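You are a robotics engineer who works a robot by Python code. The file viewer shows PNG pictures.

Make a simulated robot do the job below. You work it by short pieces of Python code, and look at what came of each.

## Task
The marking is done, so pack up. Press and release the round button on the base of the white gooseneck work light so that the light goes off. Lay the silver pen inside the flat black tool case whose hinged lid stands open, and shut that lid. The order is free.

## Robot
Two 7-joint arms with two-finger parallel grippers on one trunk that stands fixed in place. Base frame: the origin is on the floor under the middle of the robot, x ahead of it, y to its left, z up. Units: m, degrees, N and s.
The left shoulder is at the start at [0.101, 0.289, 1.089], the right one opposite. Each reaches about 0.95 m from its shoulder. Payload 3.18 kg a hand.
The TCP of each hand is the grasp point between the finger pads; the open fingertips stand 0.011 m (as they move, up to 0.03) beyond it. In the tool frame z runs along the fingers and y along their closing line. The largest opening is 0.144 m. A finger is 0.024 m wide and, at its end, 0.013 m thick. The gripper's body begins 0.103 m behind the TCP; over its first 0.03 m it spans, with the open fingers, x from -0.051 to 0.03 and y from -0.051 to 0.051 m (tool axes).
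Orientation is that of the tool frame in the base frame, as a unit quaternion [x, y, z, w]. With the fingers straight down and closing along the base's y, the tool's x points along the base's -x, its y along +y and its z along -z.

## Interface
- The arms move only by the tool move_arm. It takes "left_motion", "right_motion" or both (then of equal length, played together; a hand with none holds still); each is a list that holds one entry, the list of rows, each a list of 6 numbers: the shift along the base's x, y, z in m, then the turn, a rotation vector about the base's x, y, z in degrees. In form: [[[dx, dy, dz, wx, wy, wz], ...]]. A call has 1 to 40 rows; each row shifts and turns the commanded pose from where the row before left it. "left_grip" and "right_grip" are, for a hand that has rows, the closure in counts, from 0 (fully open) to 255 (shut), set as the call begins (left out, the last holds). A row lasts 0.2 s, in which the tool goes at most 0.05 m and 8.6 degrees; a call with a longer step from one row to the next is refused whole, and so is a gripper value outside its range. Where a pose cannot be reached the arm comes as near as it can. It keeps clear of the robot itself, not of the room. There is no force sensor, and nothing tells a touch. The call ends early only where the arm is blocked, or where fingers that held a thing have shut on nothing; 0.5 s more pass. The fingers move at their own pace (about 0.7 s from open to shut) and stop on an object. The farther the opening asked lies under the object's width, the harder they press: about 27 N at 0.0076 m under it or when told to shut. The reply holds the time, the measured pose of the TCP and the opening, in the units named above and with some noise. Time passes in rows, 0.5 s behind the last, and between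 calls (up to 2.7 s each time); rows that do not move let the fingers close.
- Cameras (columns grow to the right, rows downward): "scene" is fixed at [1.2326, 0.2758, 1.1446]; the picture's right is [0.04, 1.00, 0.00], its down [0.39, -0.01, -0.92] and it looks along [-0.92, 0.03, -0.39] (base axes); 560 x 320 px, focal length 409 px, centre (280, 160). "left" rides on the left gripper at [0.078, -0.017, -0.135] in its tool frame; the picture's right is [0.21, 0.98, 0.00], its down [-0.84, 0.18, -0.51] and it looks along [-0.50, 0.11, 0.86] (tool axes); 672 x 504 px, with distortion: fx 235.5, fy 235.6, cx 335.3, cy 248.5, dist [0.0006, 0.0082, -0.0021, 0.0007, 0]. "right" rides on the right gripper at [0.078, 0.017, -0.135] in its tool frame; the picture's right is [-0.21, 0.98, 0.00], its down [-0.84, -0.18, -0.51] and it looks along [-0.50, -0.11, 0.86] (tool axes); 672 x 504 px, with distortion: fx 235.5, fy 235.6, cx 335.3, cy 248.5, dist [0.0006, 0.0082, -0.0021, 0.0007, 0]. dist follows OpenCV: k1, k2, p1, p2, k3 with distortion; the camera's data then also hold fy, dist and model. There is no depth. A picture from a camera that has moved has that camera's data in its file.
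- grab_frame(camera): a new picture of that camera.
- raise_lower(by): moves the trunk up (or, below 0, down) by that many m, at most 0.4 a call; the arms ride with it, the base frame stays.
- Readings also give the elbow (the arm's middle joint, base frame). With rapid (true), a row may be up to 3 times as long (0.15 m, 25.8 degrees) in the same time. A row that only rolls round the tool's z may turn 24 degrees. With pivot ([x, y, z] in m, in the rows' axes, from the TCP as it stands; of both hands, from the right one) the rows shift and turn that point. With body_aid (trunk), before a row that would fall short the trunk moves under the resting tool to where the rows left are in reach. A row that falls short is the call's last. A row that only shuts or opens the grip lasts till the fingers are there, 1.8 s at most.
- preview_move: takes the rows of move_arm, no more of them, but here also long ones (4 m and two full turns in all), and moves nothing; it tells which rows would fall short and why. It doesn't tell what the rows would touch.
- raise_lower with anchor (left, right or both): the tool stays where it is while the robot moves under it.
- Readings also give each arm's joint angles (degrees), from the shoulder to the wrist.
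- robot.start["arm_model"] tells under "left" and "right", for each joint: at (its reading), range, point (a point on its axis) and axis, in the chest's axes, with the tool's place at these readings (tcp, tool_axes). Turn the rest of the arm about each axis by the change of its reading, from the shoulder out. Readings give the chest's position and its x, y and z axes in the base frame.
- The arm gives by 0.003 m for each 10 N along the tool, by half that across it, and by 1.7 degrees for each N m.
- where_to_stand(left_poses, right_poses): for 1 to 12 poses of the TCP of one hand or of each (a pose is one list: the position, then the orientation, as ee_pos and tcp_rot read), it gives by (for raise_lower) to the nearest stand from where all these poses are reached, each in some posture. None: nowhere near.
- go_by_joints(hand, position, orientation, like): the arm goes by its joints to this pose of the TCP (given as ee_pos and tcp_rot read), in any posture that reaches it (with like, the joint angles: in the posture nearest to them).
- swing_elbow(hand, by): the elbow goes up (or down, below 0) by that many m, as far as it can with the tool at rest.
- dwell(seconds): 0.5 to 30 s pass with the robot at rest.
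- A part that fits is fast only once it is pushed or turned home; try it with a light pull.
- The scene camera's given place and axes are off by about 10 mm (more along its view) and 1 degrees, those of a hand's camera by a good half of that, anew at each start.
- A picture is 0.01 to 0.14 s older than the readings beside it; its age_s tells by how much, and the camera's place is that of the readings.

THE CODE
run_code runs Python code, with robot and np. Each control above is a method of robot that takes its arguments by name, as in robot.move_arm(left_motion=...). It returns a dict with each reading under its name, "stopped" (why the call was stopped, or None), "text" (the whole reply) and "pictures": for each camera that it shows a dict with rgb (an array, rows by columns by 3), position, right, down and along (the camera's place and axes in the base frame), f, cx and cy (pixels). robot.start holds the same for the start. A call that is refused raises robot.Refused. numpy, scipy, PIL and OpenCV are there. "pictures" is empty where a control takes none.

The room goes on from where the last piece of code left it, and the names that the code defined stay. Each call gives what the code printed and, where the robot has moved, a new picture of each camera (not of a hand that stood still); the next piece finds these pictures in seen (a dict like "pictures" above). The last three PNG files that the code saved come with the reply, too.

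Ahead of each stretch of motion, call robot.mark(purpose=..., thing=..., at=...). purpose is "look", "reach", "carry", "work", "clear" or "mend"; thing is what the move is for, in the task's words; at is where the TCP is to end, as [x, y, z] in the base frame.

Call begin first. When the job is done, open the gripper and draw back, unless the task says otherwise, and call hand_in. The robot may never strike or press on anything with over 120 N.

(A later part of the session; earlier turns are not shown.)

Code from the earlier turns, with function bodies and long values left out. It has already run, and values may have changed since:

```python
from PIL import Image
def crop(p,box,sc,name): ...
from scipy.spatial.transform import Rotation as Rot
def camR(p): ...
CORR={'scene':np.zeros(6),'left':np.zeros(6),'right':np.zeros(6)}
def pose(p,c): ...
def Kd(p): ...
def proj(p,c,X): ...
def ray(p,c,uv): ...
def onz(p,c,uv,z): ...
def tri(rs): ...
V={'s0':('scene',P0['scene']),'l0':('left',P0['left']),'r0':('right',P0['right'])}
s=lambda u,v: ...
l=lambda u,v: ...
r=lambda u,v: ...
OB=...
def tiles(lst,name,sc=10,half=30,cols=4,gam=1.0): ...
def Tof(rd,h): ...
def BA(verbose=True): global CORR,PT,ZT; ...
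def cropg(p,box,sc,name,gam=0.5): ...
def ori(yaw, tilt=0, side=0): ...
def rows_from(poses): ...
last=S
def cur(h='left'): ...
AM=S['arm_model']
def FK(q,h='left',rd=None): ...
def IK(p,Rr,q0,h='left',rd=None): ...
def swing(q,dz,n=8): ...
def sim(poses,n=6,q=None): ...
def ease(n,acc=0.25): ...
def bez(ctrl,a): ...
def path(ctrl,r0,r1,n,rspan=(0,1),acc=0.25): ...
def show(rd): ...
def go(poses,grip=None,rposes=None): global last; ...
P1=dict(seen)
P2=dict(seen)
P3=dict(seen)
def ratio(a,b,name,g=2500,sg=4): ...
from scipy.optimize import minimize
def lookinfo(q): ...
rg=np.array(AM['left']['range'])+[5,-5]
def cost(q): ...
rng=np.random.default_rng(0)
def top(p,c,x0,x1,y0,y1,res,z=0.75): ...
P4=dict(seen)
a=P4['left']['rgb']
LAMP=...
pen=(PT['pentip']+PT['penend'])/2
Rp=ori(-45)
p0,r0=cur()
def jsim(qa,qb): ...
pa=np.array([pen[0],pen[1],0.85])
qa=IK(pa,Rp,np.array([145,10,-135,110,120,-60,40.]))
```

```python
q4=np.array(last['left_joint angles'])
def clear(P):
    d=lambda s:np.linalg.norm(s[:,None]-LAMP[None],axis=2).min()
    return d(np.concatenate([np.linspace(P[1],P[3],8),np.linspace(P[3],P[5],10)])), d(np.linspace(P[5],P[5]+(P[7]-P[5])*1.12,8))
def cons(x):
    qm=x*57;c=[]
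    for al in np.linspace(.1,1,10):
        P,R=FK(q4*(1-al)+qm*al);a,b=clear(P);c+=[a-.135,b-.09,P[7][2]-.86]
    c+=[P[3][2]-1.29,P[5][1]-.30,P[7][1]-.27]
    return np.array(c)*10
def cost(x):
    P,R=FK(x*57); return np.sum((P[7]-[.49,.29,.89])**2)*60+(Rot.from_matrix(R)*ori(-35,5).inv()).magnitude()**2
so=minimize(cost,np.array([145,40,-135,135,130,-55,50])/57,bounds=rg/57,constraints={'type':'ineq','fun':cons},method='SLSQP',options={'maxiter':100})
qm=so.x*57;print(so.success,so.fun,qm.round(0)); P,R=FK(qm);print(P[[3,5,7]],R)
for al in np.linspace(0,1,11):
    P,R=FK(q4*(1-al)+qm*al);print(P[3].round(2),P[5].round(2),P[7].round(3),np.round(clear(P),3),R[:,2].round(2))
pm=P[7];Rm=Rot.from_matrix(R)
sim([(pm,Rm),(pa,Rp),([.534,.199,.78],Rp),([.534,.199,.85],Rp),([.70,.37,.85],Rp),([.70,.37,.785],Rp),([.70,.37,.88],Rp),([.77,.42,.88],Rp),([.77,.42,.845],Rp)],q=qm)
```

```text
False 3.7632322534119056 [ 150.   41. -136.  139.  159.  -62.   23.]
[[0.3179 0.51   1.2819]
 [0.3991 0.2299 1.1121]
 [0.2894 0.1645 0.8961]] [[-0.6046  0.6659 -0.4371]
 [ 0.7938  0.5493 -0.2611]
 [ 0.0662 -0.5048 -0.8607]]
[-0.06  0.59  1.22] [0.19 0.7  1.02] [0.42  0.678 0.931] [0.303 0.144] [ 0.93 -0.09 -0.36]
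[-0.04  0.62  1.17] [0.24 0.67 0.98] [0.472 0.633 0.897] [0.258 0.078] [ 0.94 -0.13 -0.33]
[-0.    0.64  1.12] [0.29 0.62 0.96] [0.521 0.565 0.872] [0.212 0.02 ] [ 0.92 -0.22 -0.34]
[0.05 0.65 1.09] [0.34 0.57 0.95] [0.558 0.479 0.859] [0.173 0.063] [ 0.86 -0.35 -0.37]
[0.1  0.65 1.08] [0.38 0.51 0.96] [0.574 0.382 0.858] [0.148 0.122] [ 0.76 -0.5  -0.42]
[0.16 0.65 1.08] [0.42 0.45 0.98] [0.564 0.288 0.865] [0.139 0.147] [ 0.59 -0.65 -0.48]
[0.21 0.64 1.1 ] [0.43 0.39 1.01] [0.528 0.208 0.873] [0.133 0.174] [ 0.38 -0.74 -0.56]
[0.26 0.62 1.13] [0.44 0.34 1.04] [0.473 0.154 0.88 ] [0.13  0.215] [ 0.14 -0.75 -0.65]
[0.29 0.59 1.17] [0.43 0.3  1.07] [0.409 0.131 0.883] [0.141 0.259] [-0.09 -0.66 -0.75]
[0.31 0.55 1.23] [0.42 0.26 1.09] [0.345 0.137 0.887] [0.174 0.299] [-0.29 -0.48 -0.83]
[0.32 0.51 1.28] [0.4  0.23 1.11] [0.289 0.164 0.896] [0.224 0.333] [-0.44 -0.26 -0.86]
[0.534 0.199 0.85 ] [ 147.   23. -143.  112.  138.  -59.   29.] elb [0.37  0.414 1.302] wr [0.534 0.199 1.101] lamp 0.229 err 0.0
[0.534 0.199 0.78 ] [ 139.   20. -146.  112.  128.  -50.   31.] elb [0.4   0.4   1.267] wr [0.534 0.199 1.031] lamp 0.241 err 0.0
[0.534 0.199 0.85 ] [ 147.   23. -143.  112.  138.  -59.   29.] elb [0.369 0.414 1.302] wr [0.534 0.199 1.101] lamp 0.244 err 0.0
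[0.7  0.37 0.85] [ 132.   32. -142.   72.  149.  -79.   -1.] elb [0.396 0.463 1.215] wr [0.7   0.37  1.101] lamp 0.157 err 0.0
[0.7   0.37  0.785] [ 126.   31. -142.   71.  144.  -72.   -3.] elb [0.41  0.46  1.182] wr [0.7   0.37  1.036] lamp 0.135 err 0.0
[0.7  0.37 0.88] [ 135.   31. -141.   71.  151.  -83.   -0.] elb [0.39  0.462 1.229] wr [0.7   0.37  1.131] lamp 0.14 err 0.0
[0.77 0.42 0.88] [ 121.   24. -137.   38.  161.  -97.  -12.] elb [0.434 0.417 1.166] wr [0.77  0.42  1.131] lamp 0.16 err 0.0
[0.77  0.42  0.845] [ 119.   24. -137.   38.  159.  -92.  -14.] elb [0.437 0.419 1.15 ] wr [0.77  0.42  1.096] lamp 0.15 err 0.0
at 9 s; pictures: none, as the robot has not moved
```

```python
pm=np.array([.505,.27,.875]);Rm=ori(-38,6)
qe=IK(pm,Rm,np.array([158,28,-143,125,135,-55,40.]));print(qe.round(0),FK(qe)[0][[3,5]])
AL=np.linspace(0,1,7)[1:]
_c={}
def ev(x):
    k=x.tobytes()
    if k not in _c:
        qm=x*57;F=[FK(q4)]+[FK(q4*(1-a)+qm*a) for a in AL]+[FK(qm*(1-a)+qe*a) for a in AL];c=[]
        for P,R in F[1:]:
            a,b=clear(P);c+=[a-.15,b-.095,P[7][2]-.865]
        J=sum(np.sum((A[0][7]-B[0][7])**2)*25+Rot.from_matrix(A[1]@B[1].T).magnitude()**2 for A,B in zip(F[:-1],F[1:]))
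        _c[k]=(J,np.array(c)*10,F)
    return _c[k]
rg2=np.array(AM['left']['range'])+[3,-3]
so=minimize(lambda x:ev(x)[0],np.array([120,95,-120,140,80,-50,60])/57,bounds=rg2/57,constraints={'type':'ineq','fun':lambda x:ev(x)[1]},method='SLSQP',options={'maxiter':100})
qm=so.x*57;print(so.success,so.fun,qm.round(0))
for P,R in ev(so.x)[2]: print(P[3].round(2),P[5].round(2),P[7].round(3),np.round(clear(P),3),R[:,2].round(2),R[:,1].round(2))
```

```text
[ 155.   41. -147.  124.  128.  -61.   37.] [[0.3021 0.5138 1.2943]
 [0.4844 0.2861 1.1246]]
True 8.68077138161449 [ 150.   82. -144.  141. -117.  137.   76.]
[-0.06  0.59  1.22] [0.19 0.7  1.02] [0.42  0.678 0.931] [0.303 0.144] [ 0.93 -0.09 -0.36] [-0.    0.97 -0.25]
[-0.05  0.61  1.15] [0.23 0.66 0.97] [0.433 0.514 0.932] [0.264 0.095] [ 0.81 -0.56 -0.16] [ 0.49  0.8  -0.34]
[-0.02  0.63  1.1 ] [0.28 0.6  0.95] [0.385 0.372 0.941] [0.219 0.196] [ 0.41 -0.91 -0.05] [ 0.86  0.4  -0.32]
[0.03 0.65 1.07] [0.33 0.54 0.96] [0.3   0.293 0.93 ] [0.176 0.176] [-0.11 -0.99 -0.12] [ 0.96 -0.08 -0.27]
[0.08 0.65 1.06] [0.36 0.48 0.99] [0.228 0.29  0.896] [0.155 0.155] [-0.53 -0.76 -0.36] [ 0.84 -0.43 -0.33]
[0.13 0.65 1.08] [0.38 0.43 1.02] [0.202 0.344 0.865] [0.156 0.162] [-0.7  -0.34 -0.63] [ 0.7 -0.5 -0.5]
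[0.17 0.65 1.12] [0.38 0.39 1.06] [0.221 0.418 0.866] [0.166 0.188] [-0.62  0.11 -0.78] [ 0.72 -0.31 -0.62]
[0.19 0.64 1.15] [0.4  0.38 1.07] [0.231 0.303 0.898] [0.154 0.19 ] [-0.66 -0.3  -0.69] [ 0.66 -0.68 -0.33]
[0.22 0.62 1.18] [0.42 0.36 1.08] [0.292 0.177 0.973] [0.15  0.196] [-0.5  -0.75 -0.44] [ 0.83 -0.56  0.02]
[0.25 0.6  1.21] [0.44 0.35 1.09] [0.425 0.106 1.03 ] [0.152 0.207] [-0.04 -0.97 -0.25] [ 0.99 -0.07  0.11]
[0.27 0.58 1.24] [0.45 0.33 1.1 ] [0.56  0.125 1.006] [0.164 0.224] [ 0.42 -0.82 -0.39] [0.9  0.44 0.05]
[0.29 0.55 1.27] [0.47 0.31 1.11] [0.594 0.202 0.925] [0.184 0.245] [ 0.5  -0.43 -0.76] [0.69 0.73 0.04]
[0.3  0.51 1.29] [0.48 0.29 1.12] [0.505 0.27  0.875] [0.209 0.267] [ 0.08 -0.06 -0.99] [0.62 0.79 0.  ]
at 9 s; pictures: none, as the robot has not moved
```

```python
def pen_cost(x):
    J,c,F=ev(x); return J+30*np.sum(np.minimum(c,0)**2)
res=[]
for i in range(25):
    p=np.array([rng.uniform(.33,.44),rng.uniform(.42,.55),rng.uniform(.87,.95)])
    q=IK(p,ori(rng.uniform(-40,0),rng.uniform(5,35)),np.array([rng.uniform(70,150),110,-110,140,70,-20,60.]))
    x=np.clip(q,rg2[:,0],rg2[:,1])/57; res.append((pen_cost(x),x))
res.sort(key=lambda a:a[0]); print([round(a[0],2) for a in res[:5]])
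so=minimize(pen_cost,res[0][1],bounds=rg2/57,method='L-BFGS-B',options={'maxiter':60})
qm=so.x*57;print(so.success,so.fun,qm.round(0))
for P,R in ev(so.x)[2]: print(P[3].round(2),P[5].round(2),P[7].round(3),np.round(clear(P),3),R[:,2].round(2),R[:,1].round(2))
```

```text
[np.float64(4.18), np.float64(4.18), np.float64(6.1), np.float64(7.16), np.float64(7.62)]
False 1.0557432280596057 [ 154.  122. -112.  141.  114. -117.   51.]
[-0.06  0.59  1.22] [0.19 0.7  1.02] [0.42  0.678 0.931] [0.303 0.144] [ 0.93 -0.09 -0.36] [-0.    0.97 -0.25]
[-0.08  0.59  1.17] [0.21 0.67 1.02] [0.436 0.7   0.921] [0.277 0.161] [ 0.91  0.1  -0.39] [-0.2   0.95 -0.23]
[-0.09  0.6   1.12] [0.23 0.65 1.03] [0.442 0.694 0.904] [0.245 0.156] [ 0.85  0.19 -0.49] [-0.34  0.91 -0.23]
[-0.09  0.6   1.06] [0.25 0.62 1.04] [0.443 0.661 0.889] [0.213 0.127] [ 0.77  0.18 -0.61] [-0.38  0.9  -0.21]
[-0.07  0.61  1.02] [0.27 0.59 1.07] [0.436 0.613 0.885] [0.187 0.095] [ 0.68  0.11 -0.73] [-0.32  0.94 -0.16]
[-0.04  0.61  0.98] [0.27 0.56 1.1 ] [0.42  0.568 0.896] [0.177 0.095] [ 0.58  0.05 -0.81] [-0.15  0.99 -0.04]
[0.   0.61 0.95] [0.27 0.52 1.13] [0.401 0.544 0.919] [0.188 0.115] [ 0.52  0.08 -0.85] [0.09 0.99 0.14]
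[0.05 0.64 1.01] [0.32 0.5  1.15] [0.443 0.485 0.929] [0.155 0.104] [ 0.48 -0.04 -0.88] [0.28 0.95 0.11]
[0.11 0.65 1.07] [0.37 0.46 1.16] [0.469 0.426 0.931] [0.149 0.123] [ 0.4  -0.12 -0.91] [0.43 0.9  0.06]
[0.17 0.65 1.14] [0.41 0.41 1.16] [0.484 0.373 0.925] [0.151 0.157] [ 0.3  -0.16 -0.94] [0.53 0.85 0.02]
[0.22 0.62 1.2 ] [0.44 0.37 1.15] [0.492 0.329 0.912] [0.159 0.196] [ 0.2  -0.16 -0.97] [ 0.58  0.81 -0.01]
[0.26 0.57 1.25] [0.47 0.33 1.14] [0.497 0.294 0.895] [0.177 0.232] [ 0.13 -0.12 -0.98] [ 0.61  0.79 -0.02]
[0.3  0.51 1.29] [0.48 0.29 1.12] [0.505 0.27  0.875] [0.209 0.267] [ 0.08 -0.06 -0.99] [0.62 0.79 0.  ]
at 9 s; pictures: none, as the robot has not moved
```

```python
import io,contextlib
def jsim(qa,qb):
    for al in np.linspace(0,1,9):
        P,R=FK(qa*(1-al)+qb*al); print('  ',P[3].round(2),P[5].round(2),P[7].round(3),np.round(clear(P),3),R[:,2].round(2))
pm=np.array([.505,.27,.885]);qe=IK(pm,Rm,np.array([156,32,-141,125,135,-60,40.]));print(qe.round(0))
for pv,Rv in ((np.array([.42,.53,.89]),ori(0,35)),(np.array([.44,.47,.89]),ori(-10,33)),(np.array([.445,.53,.88]),ori(25,35)),(np.array([.45,.45,.89]),ori(-10,30))):
    ps=path([p0,[.41,.59,.89],pv],r0,Rv,8)
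    with contextlib.redirect_stdout(io.StringIO()): q=sim(ps,n=2)
    print(q.round(0),np.linalg.norm(np.array(rows_from(ps)).reshape(-1,2,3),axis=2).max(0))
    jsim(q,qe); print(robot.preview_move(left_motion=[rows_from(ps)])['text'])
```

```text
[ 157.   41. -147.  124.  130.  -62.   36.]
[ 27. 142. -50. 140.  50.  -6.  73.] [0.0259 6.0086]
   [0.06 0.53 1.36] [0.28 0.53 1.1 ] [0.42 0.53 0.89] [0.177 0.097] [ 0.57 -0.   -0.82]
   [0.01 0.59 1.28] [0.27 0.55 1.06] [0.426 0.536 0.864] [0.187 0.088] [ 0.64 -0.05 -0.77]
   [0.01 0.63 1.19] [0.29 0.54 1.01] [0.448 0.495 0.827] [0.182 0.092] [ 0.65 -0.18 -0.74]
   [0.05 0.65 1.12] [0.33 0.51 0.98] [0.479 0.417 0.804] [0.168 0.147] [ 0.6  -0.36 -0.71]
   [0.12 0.65 1.08] [0.38 0.46 0.98] [0.501 0.328 0.802] [0.16  0.164] [ 0.48 -0.52 -0.71]
   [0.2  0.64 1.08] [0.42 0.4  1.  ] [0.506 0.253 0.813] [0.141 0.174] [ 0.32 -0.59 -0.74]
   [0.27 0.61 1.13] [0.46 0.35 1.03] [0.5   0.215 0.826] [0.118 0.207] [ 0.17 -0.53 -0.83]
   [0.3  0.57 1.21] [0.48 0.31 1.08] [0.498 0.223 0.845] [0.143 0.243] [ 0.09 -0.34 -0.94]
   [0.3  0.51 1.3 ] [0.48 0.29 1.13] [0.505 0.27  0.885] [0.215 0.268] [ 0.08 -0.06 -0.99]
every row is in reach
[ 18. 144. -39. 142.  49.  -4.  74.] [0.0359 6.7207]
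   [0.11 0.52 1.37] [0.31 0.49 1.1 ] [0.44 0.47 0.89] [0.16  0.117] [ 0.54 -0.09 -0.84]
   [0.04 0.58 1.3 ] [0.28 0.53 1.07] [0.446 0.504 0.884] [0.169 0.086] [ 0.64 -0.1  -0.76]
   [0.02 0.62 1.21] [0.29 0.53 1.03] [0.46  0.485 0.852] [0.169 0.093] [ 0.67 -0.19 -0.72]
   [0.05 0.65 1.13] [0.33 0.51 1.  ] [0.486 0.419 0.825] [0.16  0.143] [ 0.63 -0.35 -0.69]
   [0.12 0.65 1.08] [0.38 0.46 0.99] [0.506 0.329 0.817] [0.157 0.159] [ 0.52 -0.52 -0.68]
   [0.2  0.64 1.08] [0.42 0.4  1.  ] [0.509 0.25  0.823] [0.142 0.173] [ 0.35 -0.6  -0.72]
   [0.27 0.61 1.13] [0.46 0.35 1.04] [0.501 0.207 0.832] [0.119 0.208] [ 0.18 -0.55 -0.81]
   [0.31 0.57 1.21] [0.48 0.3  1.08] [0.497 0.216 0.847] [0.141 0.245] [ 0.09 -0.36 -0.93]
   [0.3  0.51 1.3 ] [0.48 0.29 1.13] [0.505 0.27  0.885] [0.215 0.268] [ 0.08 -0.06 -0.99]
every row is in reach
[ 52. 114. -49. 144.  76. -67.  97.] [0.0269 6.8331]
   [0.04 0.63 1.2 ] [0.31 0.47 1.09] [0.445 0.53  0.88 ] [0.163 0.072] [ 0.52  0.24 -0.82]
   [0.06 0.65 1.14] [0.33 0.47 1.06] [0.457 0.474 0.845] [0.152 0.101] [ 0.49  0.03 -0.87]
   [0.1  0.65 1.1 ] [0.36 0.45 1.05] [0.472 0.403 0.826] [0.15 0.15] [ 0.44 -0.17 -0.88]
   [0.16 0.65 1.08] [0.39 0.41 1.04] [0.483 0.331 0.823] [0.149 0.164] [ 0.36 -0.33 -0.87]
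   [0.21 0.64 1.08] [0.42 0.37 1.05] [0.485 0.27  0.828] [0.142 0.186] [ 0.25 -0.42 -0.87]
   [0.26 0.62 1.11] [0.44 0.34 1.06] [0.482 0.231 0.835] [0.127 0.217] [ 0.15 -0.42 -0.89]
   [0.3  0.59 1.17] [0.46 0.31 1.08] [0.481 0.218 0.843] [0.129 0.245] [ 0.08 -0.35 -0.93]
   [0.31 0.55 1.23] [0.47 0.29 1.1 ] [0.489 0.232 0.857] [0.163 0.264] [ 0.06 -0.22 -0.97]
   [0.3  0.51 1.3 ] [0.48 0.29 1.13] [0.505 0.27  0.885] [0.215 0.268] [ 0.08 -0.06 -0.99]
every row is in reach
[ 13. 147. -32. 142.  62.  -5.  68.] [0.0394 7.1709]
   [0.14 0.5  1.38] [0.33 0.47 1.11] [0.45 0.45 0.89] [0.154 0.128] [ 0.49 -0.09 -0.87]
   [0.05 0.57 1.32] [0.3  0.52 1.09] [0.451 0.498 0.893] [0.158 0.088] [ 0.61 -0.09 -0.79]
   [0.02 0.62 1.23] [0.3  0.53 1.05] [0.457 0.488 0.863] [0.161 0.093] [ 0.65 -0.18 -0.74]
   [0.04 0.65 1.14] [0.33 0.51 1.01] [0.479 0.425 0.834] [0.153 0.141] [ 0.61 -0.36 -0.7 ]
   [0.11 0.65 1.09] [0.37 0.47 0.99] [0.5   0.334 0.824] [0.151 0.151] [ 0.5  -0.54 -0.68]
   [0.19 0.64 1.08] [0.42 0.41 1.01] [0.503 0.249 0.829] [0.141 0.167] [ 0.33 -0.63 -0.7 ]
   [0.26 0.61 1.12] [0.46 0.35 1.04] [0.495 0.203 0.837] [0.119 0.206] [ 0.16 -0.58 -0.8 ]
   [0.31 0.57 1.2 ] [0.48 0.31 1.08] [0.493 0.211 0.848] [0.14  0.245] [ 0.07 -0.38 -0.92]
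   [0.3  0.51 1.3 ] [0.48 0.29 1.13] [0.505 0.27  0.885] [0.215 0.268] [ 0.08 -0.06 -0.99]
every row is in reach
at 9 s; pictures: scene
```

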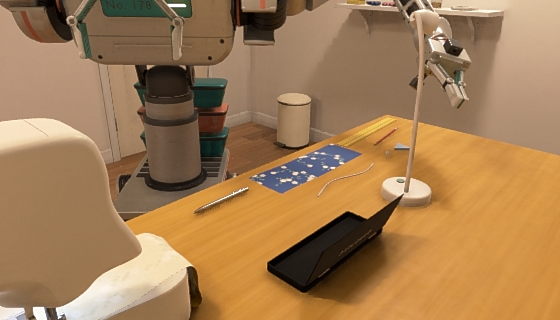

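```python
def pc2(x):
    J,c,F=ev(x); c=c.reshape(-1,3)-np.array([0,.33,-.1]); return J+30*np.sum(np.minimum(c,0)**2)
rg3=np.array(AM['left']['range'])+[4,-4]
so2=minimize(pc2,np.clip(so.x,rg3[:,0]/57,rg3[:,1]/57),bounds=rg3/57,method='L-BFGS-B',options={'maxiter':80})
qm=so2.x*57;print(so2.success,so2.fun,qm.round(0))
F=ev(so2.x)[2]
for P,R in F: print(P[3].round(2),P[5].round(2),P[7].round(3),np.round(clear(P),3),R[:,2].round(2),R[:,1].round(2))
q=sim([(P[7],Rot.from_matrix(R)) for P,R in F[6:]]+[(pa,Rp)],n=4,q=qm)
```

```text
True 1.348160077351362 [ 144.  126.  -99.  140.  135. -125.   51.]
[-0.06  0.59  1.22] [0.19 0.7  1.02] [0.42  0.678 0.931] [0.303 0.144] [ 0.93 -0.09 -0.36] [-0.    0.97 -0.25]
[-0.08  0.59  1.18] [0.21 0.68 1.03] [0.435 0.709 0.93 ] [0.275 0.17 ] [ 0.91  0.13 -0.4 ] [-0.24  0.94 -0.24]
[-0.1   0.59  1.13] [0.22 0.65 1.05] [0.432 0.707 0.916] [0.247 0.173] [ 0.83  0.22 -0.52] [-0.39  0.88 -0.26]
[-0.1   0.6   1.08] [0.24 0.63 1.07] [0.421 0.669 0.9  ] [0.223 0.146] [ 0.73  0.17 -0.67] [-0.44  0.86 -0.26]
[-0.09  0.6   1.04] [0.25 0.6  1.09] [0.399 0.612 0.894] [0.208 0.127] [ 0.61  0.05 -0.79] [-0.36  0.9  -0.22]
[-0.07  0.6   1.  ] [0.25 0.57 1.12] [0.367 0.56  0.901] [0.207 0.149] [ 0.48 -0.05 -0.88] [-0.16  0.98 -0.15]
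[-0.04  0.6   0.97] [0.24 0.55 1.15] [0.334 0.534 0.917] [0.221 0.174] [ 0.38 -0.06 -0.92] [0.15 0.99 0.  ]
[0.03 0.64 1.01] [0.3  0.52 1.16] [0.391 0.473 0.93 ] [0.169 0.127] [ 0.34 -0.17 -0.92] [ 0.33  0.94 -0.05]
[0.1  0.65 1.07] [0.36 0.47 1.17] [0.429 0.411 0.935] [0.149 0.127] [ 0.27 -0.24 -0.93] [ 0.46  0.88 -0.1 ]
[0.16 0.65 1.13] [0.41 0.42 1.17] [0.454 0.356 0.932] [0.151 0.16 ] [ 0.18 -0.26 -0.95] [ 0.54  0.83 -0.12]
[0.22 0.62 1.19] [0.44 0.37 1.16] [0.471 0.312 0.92 ] [0.16  0.201] [ 0.12 -0.23 -0.97] [ 0.59  0.8  -0.12]
[0.26 0.57 1.25] [0.47 0.32 1.15] [0.486 0.283 0.903] [0.18  0.237] [ 0.08 -0.16 -0.98] [ 0.61  0.79 -0.08]
[0.3  0.51 1.3 ] [0.48 0.29 1.13] [0.505 0.27  0.885] [0.215 0.268] [ 0.08 -0.06 -0.99] [0.62 0.79 0.  ]
[0.391 0.473 0.93 ] [ 148.  112. -108.  137.  134. -115.   49.] elb [0.03  0.638 1.008] wr [0.305 0.516 1.162] lamp 0.139 err 0.0
[0.429 0.411 0.935] [ 148.   97. -114.  135.  133. -104.   46.] elb [0.097 0.654 1.067] wr [0.362 0.472 1.169] lamp 0.128 err 0.0
[0.454 0.356 0.932] [ 145.   84. -117.  132.  132.  -94.   44.] elb [0.163 0.647 1.122] wr [0.408 0.42  1.17 ] lamp 0.134 err 0.0
[0.471 0.312 0.92 ] [ 141.   72. -117.  129.  132.  -89.   45.] elb [0.223 0.626 1.161] wr [0.442 0.369 1.163] lamp 0.15 err 0.0
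[0.486 0.283 0.903] [ 138.   62. -118.  126.  129.  -86.   48.] elb [0.273 0.597 1.184] wr [0.466 0.323 1.15 ] lamp 0.149 err 0.0
[0.505 0.27  0.885] [ 136.   54. -119.  124.  126.  -86.   51.] elb [0.31  0.568 1.198] wr [0.484 0.286 1.135] lamp 0.148 err 0.0
[0.534 0.199 0.85 ] [ 128.   37. -117.  112.  128.  -85.   48.] elb [0.388 0.487 1.199] wr [0.534 0.199 1.101] lamp 0.147 err 0.0
at 9 s; pictures: none, as the robot has not moved
```

```python
def hop(q):
    global last
    P,R=FK(q)
    rd=robot.go_by_joints(hand='left',position=[float(a) for a in P[7]],orientation=[float(a) for a in Rot.from_matrix(R).as_quat()],like=[float(a) for a in q])
    last={**last,**rd}; show(rd); return rd
robot.mark(purpose='reach',thing='silver pen',at=[float(pen[0]),float(pen[1]),0.781])
R5=hop(qm); q5=np.array(R5['left_joint angles']); print(q5-qm)
qe=IK(pm,Rm,np.array([152,42,-140,125,130,-66,40.]));print(qe.round(0))
jsim(q5,qe)
```

```text
{'stopped': None, 'time_s': 13.6, 'left_ee_pos': [0.334, 0.5333, 0.9159], 'left_tcp_rot': [0.076, 0.978, -0.013, 0.196], 'left_opening': 0.0, 'left_joint angles': [147.1, 125.9, -100.8, 140.1, 135.7, -128.0, 53.0], 'left_elbow': [-0.0345, 0.6005, 0.9566], 'right_ee_pos': [0.4933, 0.0476, 1.0246], 'right_tcp_rot': [-0.001, 1.0, 0.0, -0.001], 'right_opening': 0.1436, 'right_joint angles': [130.8, 3.9, -91.6, 87.5, -99.7, 111.6, -132.9], 'right_elbow': [0.4254, -0.2822, 1.2502], 'trunk travel left (down, up)': [-0.173, 0.197], 'chest position': [0.0814, 0.0003, 1.0938], 'chest axes': [[0.9698, 0.0, -0.2439], [0.0, 1.0, 0.0], [0.2439, 0.0, 0.9698]]}
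[ 3.1038  0.3296 -2.0867  0.1     1.1001 -3.2185  1.8975]
[ 153.   44. -142.  124.  128.  -67.   40.]
   [-0.03  0.6   0.96] [0.24 0.55 1.15] [0.334 0.534 0.916] [0.22  0.174] [ 0.38 -0.05 -0.92]
   [0.01 0.63 0.99] [0.29 0.53 1.16] [0.375 0.495 0.928] [0.182 0.136] [ 0.35 -0.13 -0.93]
   [0.06 0.65 1.03] [0.33 0.5  1.17] [0.408 0.455 0.935] [0.157 0.12 ] [ 0.31 -0.18 -0.93]
   [0.11 0.65 1.08] [0.37 0.47 1.17] [0.434 0.414 0.937] [0.151 0.126] [ 0.26 -0.21 -0.94]
   [0.15 0.65 1.12] [0.4  0.43 1.17] [0.453 0.375 0.934] [0.151 0.152] [ 0.2  -0.21 -0.96]
   [0.2  0.63 1.16] [0.43 0.39 1.17] [0.468 0.341 0.927] [0.154 0.181] [ 0.15 -0.2  -0.97]
   [0.24 0.61 1.2 ] [0.45 0.35 1.16] [0.481 0.311 0.915] [0.162 0.211] [ 0.11 -0.17 -0.98]
   [0.27 0.57 1.24] [0.47 0.32 1.15] [0.493 0.287 0.901] [0.177 0.24 ] [ 0.09 -0.12 -0.99]
   [0.3  0.53 1.28] [0.48 0.29 1.13] [0.505 0.27  0.885] [0.201 0.268] [ 0.08 -0.06 -0.99]
at 14 s; pictures: scene, left
```

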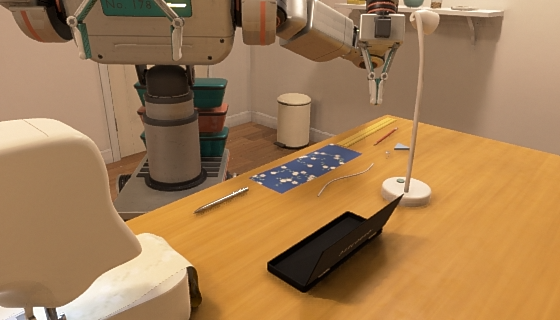

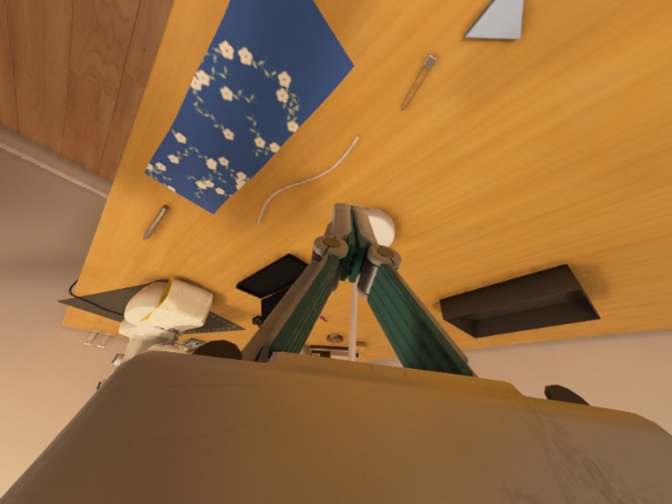

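```python
pm=np.array([.495,.27,.885])
qe=IK(pm,Rm,np.array([154,40,-142,125,130,-64,40.]));print(qe.round(0))
R6=hop(qe)
assert R6['stopped'] is None and R6['left_elbow'][2]>1.24
p0,r0=cur(); pa=np.array([pen[0],pen[1],0.83])
ps=path([p0,[pen[0]-.004,pen[1]+.006,.865],pa],r0,Rp,7)
pr,rr=cur('right'); rps=path([pr,pr+[-.03,-.13,0]],rr,rr,5); rps+=[rps[-1]]*2
R7=go(ps,190,rps)
```

```text
[ 155.   44. -144.  126.  128.  -65.   40.]
{'stopped': None, 'time_s': 17.1, 'left_ee_pos': [0.4951, 0.269, 0.8848], 'left_tcp_rot': [0.325, 0.944, -0.017, 0.049], 'left_opening': 0.0, 'left_joint angles': [144.5, 51.5, -129.7, 125.5, 126.1, -78.3, 48.0], 'left_elbow': [0.3005, 0.559, 1.2321], 'right_ee_pos': [0.493, 0.0474, 1.025], 'right_tcp_rot': [-0.001, 1.0, 0.0, 0.0], 'right_opening': 0.1436, 'right_joint angles': [131.2, 3.9, -91.7, 87.5, -99.4, 111.5, -132.9], 'right_elbow': [0.4257, -0.2823, 1.2505], 'trunk travel left (down, up)': [-0.173, 0.197], 'chest position': [0.0815, 0.0001, 1.0931], 'chest axes': [[0.9694, 0.0, -0.2456], [0.0, 1.0, 0.0002], [0.2456, -0.0002, 0.9694]]}
Traceback (most recent call last):
  File "code30", line 5, in <module>
    assert R6['stopped'] is None and R6['left_elbow'][2]>1.24
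           ^^^^^^^^^^^^^^^^^^^^^^^^^^^^^^^^^^^^^^^^^^^^^^^^^^
AssertionError
at 17 s; pictures: scene, left
```

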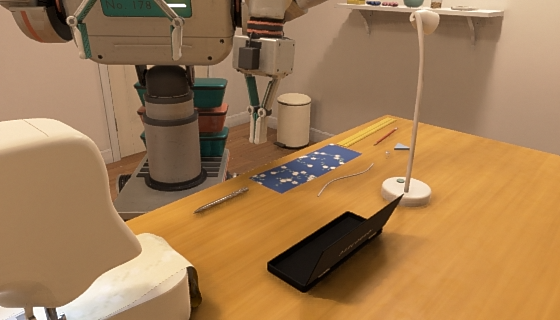

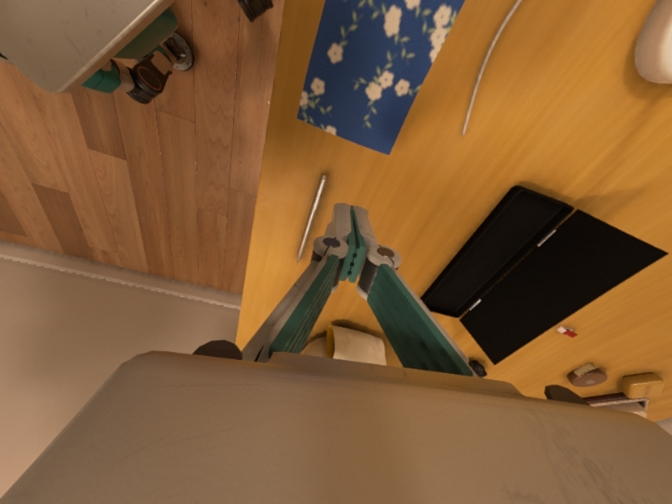

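```python
P6=dict(seen); V['l6']=('left',P6['left']); V['l3']=('left',P3['left']); V['l4']=('left',P4['left'])
cropg(P6['left'],(410,170,672,375),6,'a.png')
crop(P6['left'],(280,110,410,275),8,'b.png')
for k in ['pentip','penend','clA','clB','cord1','lidF']: print(k,proj(P6['left'],CORR['left'],PT[k]))
pa=np.array([pen[0],pen[1],0.83])
q=sim([cur(),(pa,Rp),([.534,.199,.78],Rp),([.534,.199,.83],Rp),([.70,.37,.83],Rp),([.70,.37,.785],Rp),([.70,.37,.88],Rp),([.77,.42,.88],Rp),([.77,.42,.845],Rp)])
```

```text
pentip [[295.863  262.2329]]
penend [[323.3058 174.1509]]
clA [[296.038 116.997]]
clB [[387.8217 154.4457]]
cord1 [[463.2197 133.8435]]
lidF [[668.5061 255.2231]]
[0.534 0.199 0.83 ] [ 132.   34. -126.  112.  127.  -76.   44.] elb [0.389 0.47  1.22 ] wr [0.534 0.199 1.081] lamp 0.17 err 0.0
[0.534 0.199 0.78 ] [ 127.   33. -128.  112.  120.  -71.   45.] elb [0.404 0.465 1.192] wr [0.534 0.199 1.031] lamp 0.149 err 0.0
[0.534 0.199 0.83 ] [ 132.   34. -126.  112.  127.  -76.   44.] elb [0.389 0.47  1.22 ] wr [0.534 0.199 1.081] lamp 0.152 err 0.0
[0.7  0.37 0.83] [ 121.   38. -123.   72.  136.  -88.    8.] elb [0.396 0.491 1.162] wr [0.7   0.37  1.081] lamp 0.108 err 0.0
[0.7   0.37  0.785] [ 117.   37. -123.   71.  133.  -83.    6.] elb [0.402 0.489 1.14 ] wr [0.7   0.37  1.036] lamp 0.095 err 0.0
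[0.7  0.37 0.88] [ 126.   38. -123.   71.  141.  -94.    9.] elb [0.39  0.49  1.186] wr [0.7   0.37  1.131] lamp 0.099 err 0.0
[0.77 0.42 0.88] [ 117.   27. -119.   37.  147. -103.   -6.] elb [0.433 0.43  1.146] wr [0.77  0.42  1.131] lamp 0.126 err 0.0
[0.77  0.42  0.845] [ 114.   27. -119.   38.  145.  -99.   -8.] elb [0.434 0.432 1.129] wr [0.77  0.42  1.096] lamp 0.132 err 0.0
at 17 s; pictures: a.png, b.png
```

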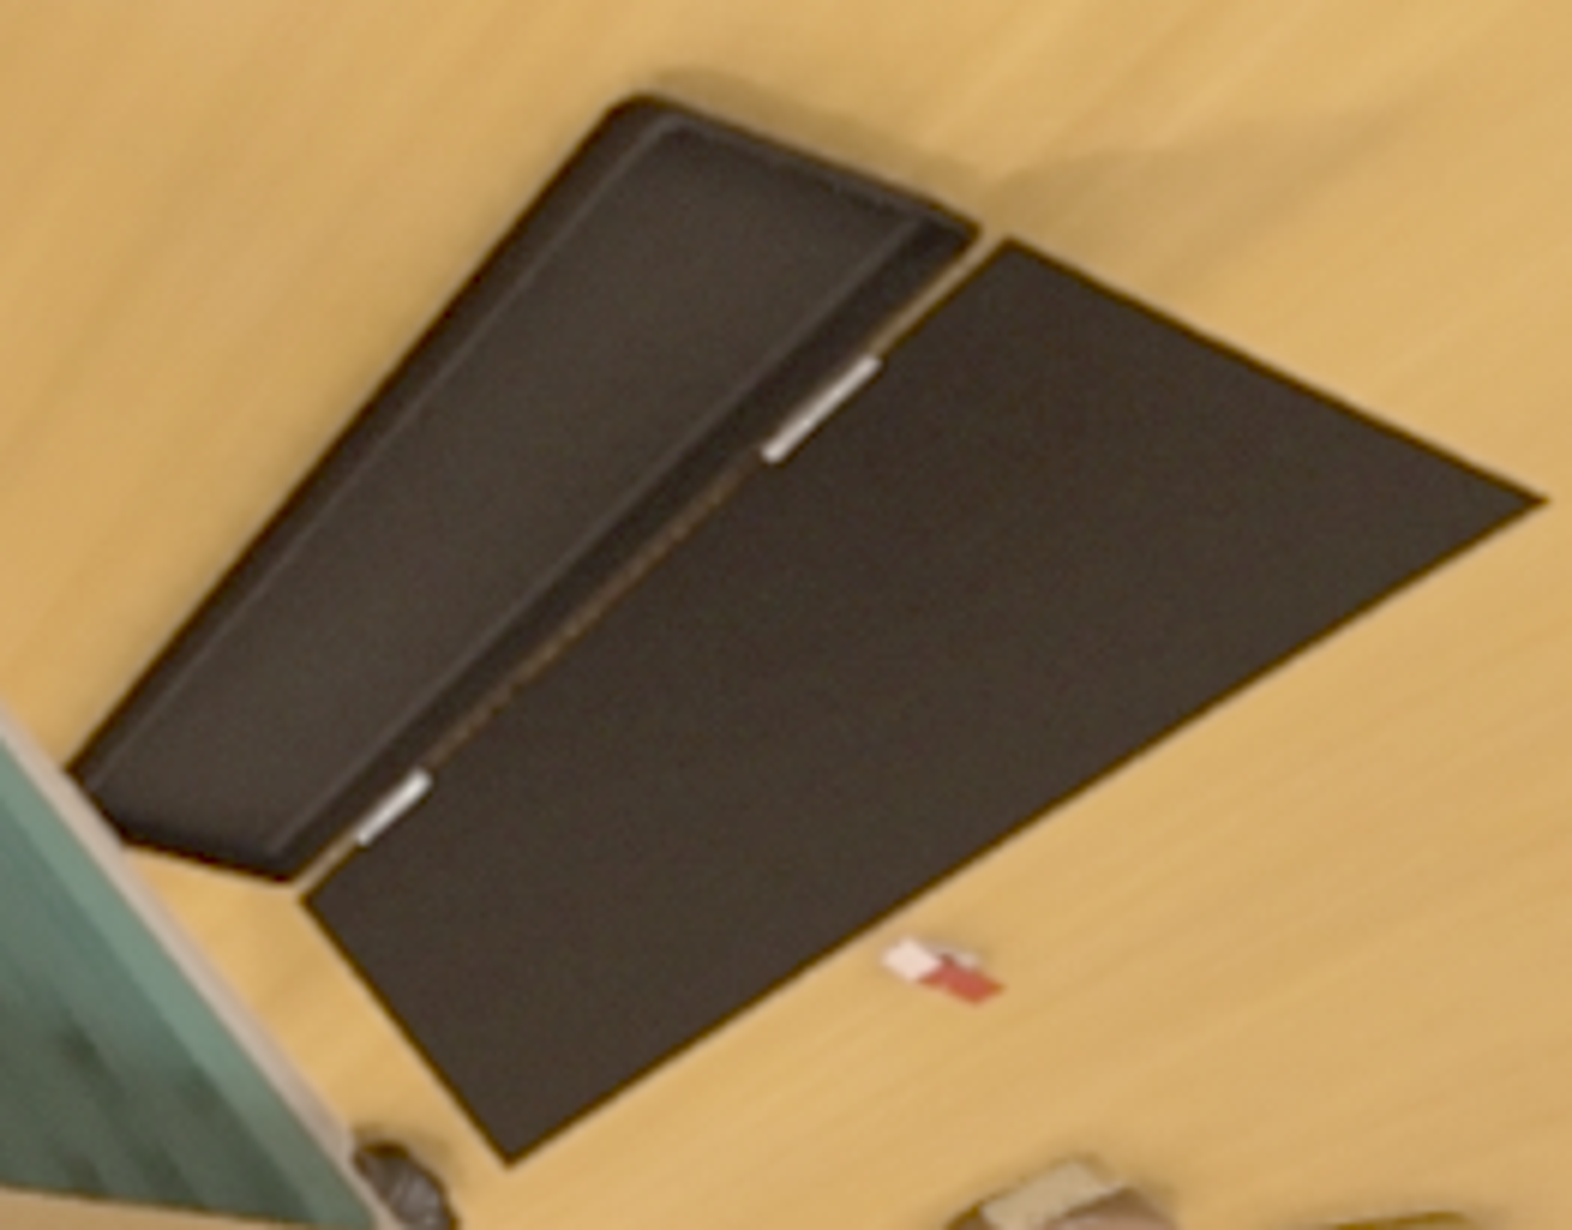

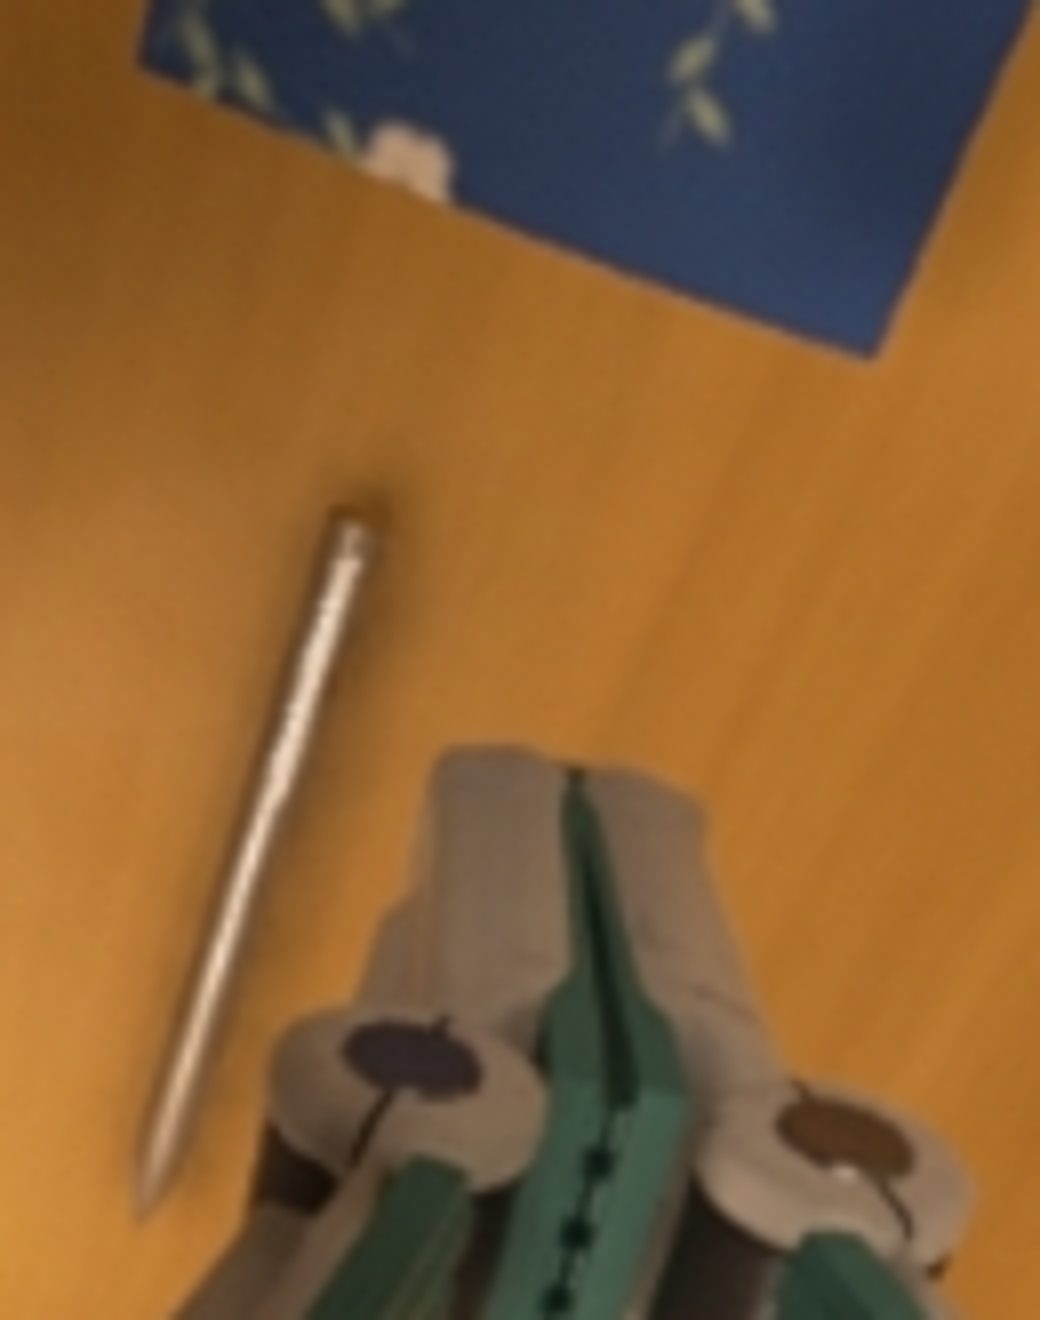

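```python
a6=lambda u,v:(u/6+410-.5,v/6+170-.5); b6=lambda u,v:(u/8+280-.5,v/8+110-.5); s8=lambda u,v:(u/8+255,v/8+165); c1=lambda u,v:(u/5-.5,v/5+50-.5)
OB['pentip']['l6']=b6(142,1218);OB['penend']['l6']=b6(356,520);OB['clA']['l6']=b6(135,66);OB['clB']['l6']=b6(875,363);OB['cord1']['l6']=(464,133.5);OB['lidF']['l6']=a6(1551,500)
OB['lidN']={'l6':a6(510,1169),'s0':s8(545,690),'l4':(200,104.5)}
OB['lidBF']={'l6':a6(1008,237),'l1':c1(915,692),'r0':r(910,471),'l0':l(878,655)}
OB['lidBN']={'l6':a6(300,901),'l0':l(558,821),'s0':s8(410,960)}
OB['hF']={'l6':a6(822,409),'l1':c1(702,646),'s0':s8(938,565),'l0':l(808,690)}
OB['hN']={'l6':a6(394,807),'s0':s8(552,864),'l0':l(612,792)}
BA()
pen=(PT['pentip']+PT['penend'])/2; d=PT['pentip']-PT['penend']; yaw=np.degrees(np.arctan2(d[1],d[0])); print(pen,yaw,np.linalg.norm(d))
pg=pen-d/np.linalg.norm(d)*0.003
Rp=ori(yaw); p0,r0=cur(); pa=np.array([pg[0],pg[1],0.82])
ps=path([p0,[pg[0]-.004,pg[1]+.006,.862],pa],r0,Rp,7)
pr,rr=cur('right'); rps=path([pr,pr+[-.03,-.13,0]],rr,rr,5); rps+=[rps[-1]]*2
robot.mark(purpose='reach',thing='silver pen',at=[float(pg[0]),float(pg[1]),0.781])
R7=go(ps,190,rps)
```

```text
{'scene': array([ 0.0009,  0.0021,  0.0034, -0.0088,  0.0083, -0.0154]), 'left': array([-0.0073,  0.0052,  0.0067, -0.0059, -0.0035,  0.0043]), 'right': array([ 0.0025,  0.0025,  0.0053, -0.0016,  0.0116,  0.0026])} [0.0102 0.0117 0.7489] [0.0009 0.0002 0.0012] 32.49577390461228
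pentip [0.5817 0.1534 0.7541] [0.0009 0.0007 0.0013]
penend [0.4884 0.2463 0.7533] [0.0006 0.0005 0.0013]
clA [0.4289 0.2472 0.7491] [0.0005 0.0005 0.0012]
clB [0.5007 0.3161 0.7494] [0.0006 0.0005 0.0012]
clC [0.2903 0.5281 0.7494] [0.0008 0.0008 0.0014]
cord1 [0.5136 0.3885 0.7507] [0.0006 0.0006 0.0012]
cord2 [0.3536 0.5385 0.7506] [0.0004 0.0007 0.0013]
button [0.4854 0.5593 0.7714] [0.0007 0.0008 0.0012]
stem [0.5306 0.5573 0.7691] [0.0011 0.001  0.0015]
lidF [0.6606 0.5009 0.8342] [0.0009 0.0006 0.0009]
cFrontF [0.59   0.4305 0.7591] [0.0011 0.0009 0.0014]
cFrontN [0.7398 0.2838 0.7621] [0.0014 0.001  0.0014]
cBackN [0.7883 0.3347 0.7628] [0.0014 0.001  0.0014]
lidN [0.8098 0.3532 0.8339] [0.0016 0.0008 0.0009]
lidBF [0.643  0.4829 0.7654] [0.0012 0.0007 0.0012]
lidBN [0.7914 0.3355 0.7657] [0.0013 0.0009 0.0011]
hF [0.6728 0.4543 0.7646] [0.0011 0.0006 0.001 ]
hN [0.7647 0.3633 0.7639] [0.0012 0.0008 0.0011]
[('cFrontF', 's0', array([-0.5,  1.1]))]
[0.535  0.1998 0.7537] -44.87342641643063 0.1316341899765263
{'stopped': None, 'time_s': 19.1, 'left_ee_pos': [0.5331, 0.2026, 0.8199], 'left_tcp_rot': [0.382, 0.924, 0.002, -0.002], 'left_opening': 0.0368, 'left_joint angles': [129.7, 35.5, -124.0, 112.9, 124.8, -77.8, 45.7], 'left_elbow': [0.3898, 0.4778, 1.2028], 'right_ee_pos': [0.4634, -0.0814, 1.0244], 'right_tcp_rot': [-0.001, 1.0, 0.0, 0.0], 'right_opening': 0.1436, 'right_joint angles': [132.9, 24.9, -91.0, 109.1, -98.7, 112.2, -132.2], 'right_elbow': [0.4064, -0.4138, 1.2522], "left joints allow a turn about the tool's z of": [260.0, -140.0], "right joints allow a turn about the tool's z of": [330.0, -40.0], 'trunk travel left (down, up)': [-0.173, 0.197], 'chest position': [0.0824, -0.0002, 1.0911], 'chest axes': [[0.9681, -0.0001, -0.2504], [0.0001, 1.0, -0.0001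], [0.2504, 0.0, 0.9681]]}
at 19 s; pictures: scene, right, left
```

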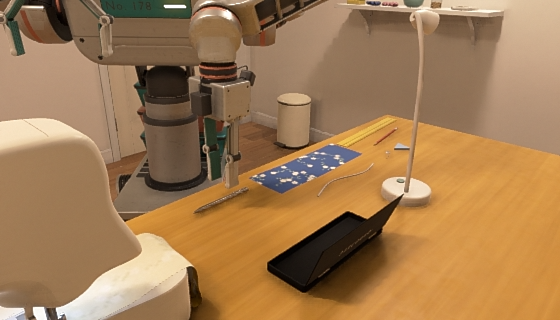

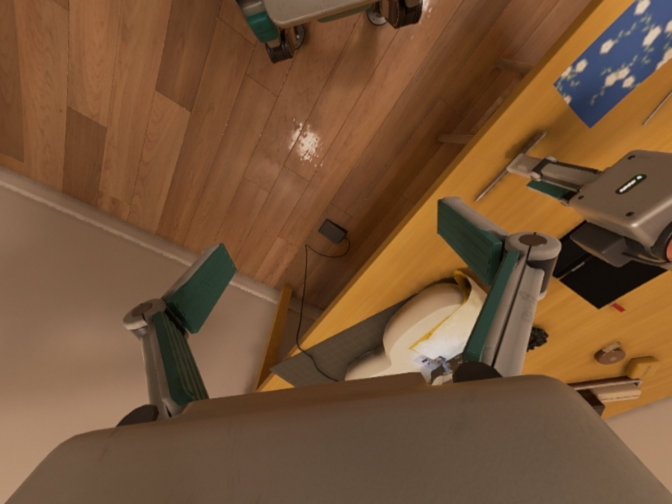

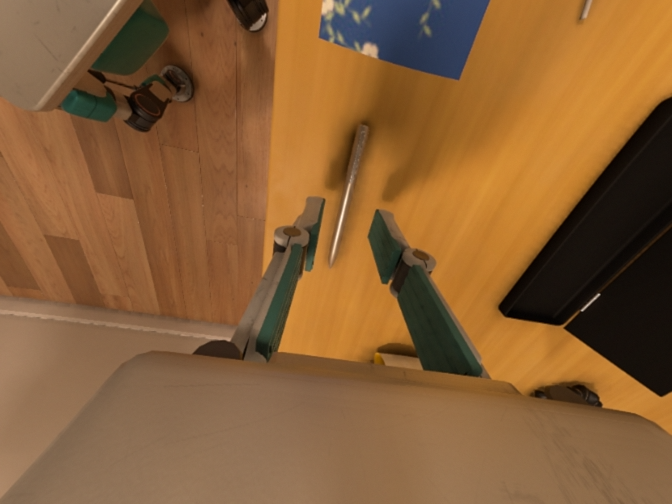

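```python
P7=dict(seen); V['l7']=('left',P7['left'])
crop(P7['left'],(290,110,410,280),8,'a.png')
crop(P7['scene'],(185,150,265,220),14,'b.png')
for k in ['pentip','penend','clA','clB','cord1','lidN']: print(k,proj(P7['left'],CORR['left'],PT[k]))
t,R=Tof(R7,'left')
for z in (.026,.029,.032):
    X=t+np.array([[x,y,z] for y in (-.0184,.0184) for x in (.0117,-.0117)])@R.T
    print(z,proj(P7['left'],CORR['left'],X).ravel(),proj(P7['scene'],CORR['scene'],X).ravel())
```

```text
pentip [[329.0534 267.1469]]
penend [[362.4883 125.4251]]
clA [[318.1108  37.295 ]]
clB [[457.5851  79.2521]]
cord1 [[583.5783  17.1409]]
lidN [[659.4243 394.787 ]]
0.026 [325.0373 203.0817 319.3706 232.2415 375.3803 213.105  366.5366 240.9995] [222.0491 176.2423 212.5113 180.109  234.6963 182.2044 225.1363 186.3126]
0.029 [325.1998 201.6155 319.603  230.4567 374.7869 211.5219 366.1048 239.1295] [222.1179 177.6332 212.5963 181.5223 234.7474 183.6271 225.2037 187.7585]
0.032 [325.3574 200.1934 319.8289 228.7221 374.211  209.9854 365.6849 237.311 ] [222.1865 179.02   212.6809 182.9312 234.7984 185.0453 225.2709 189.1998]
at 19 s; pictures: a.png, b.png
```

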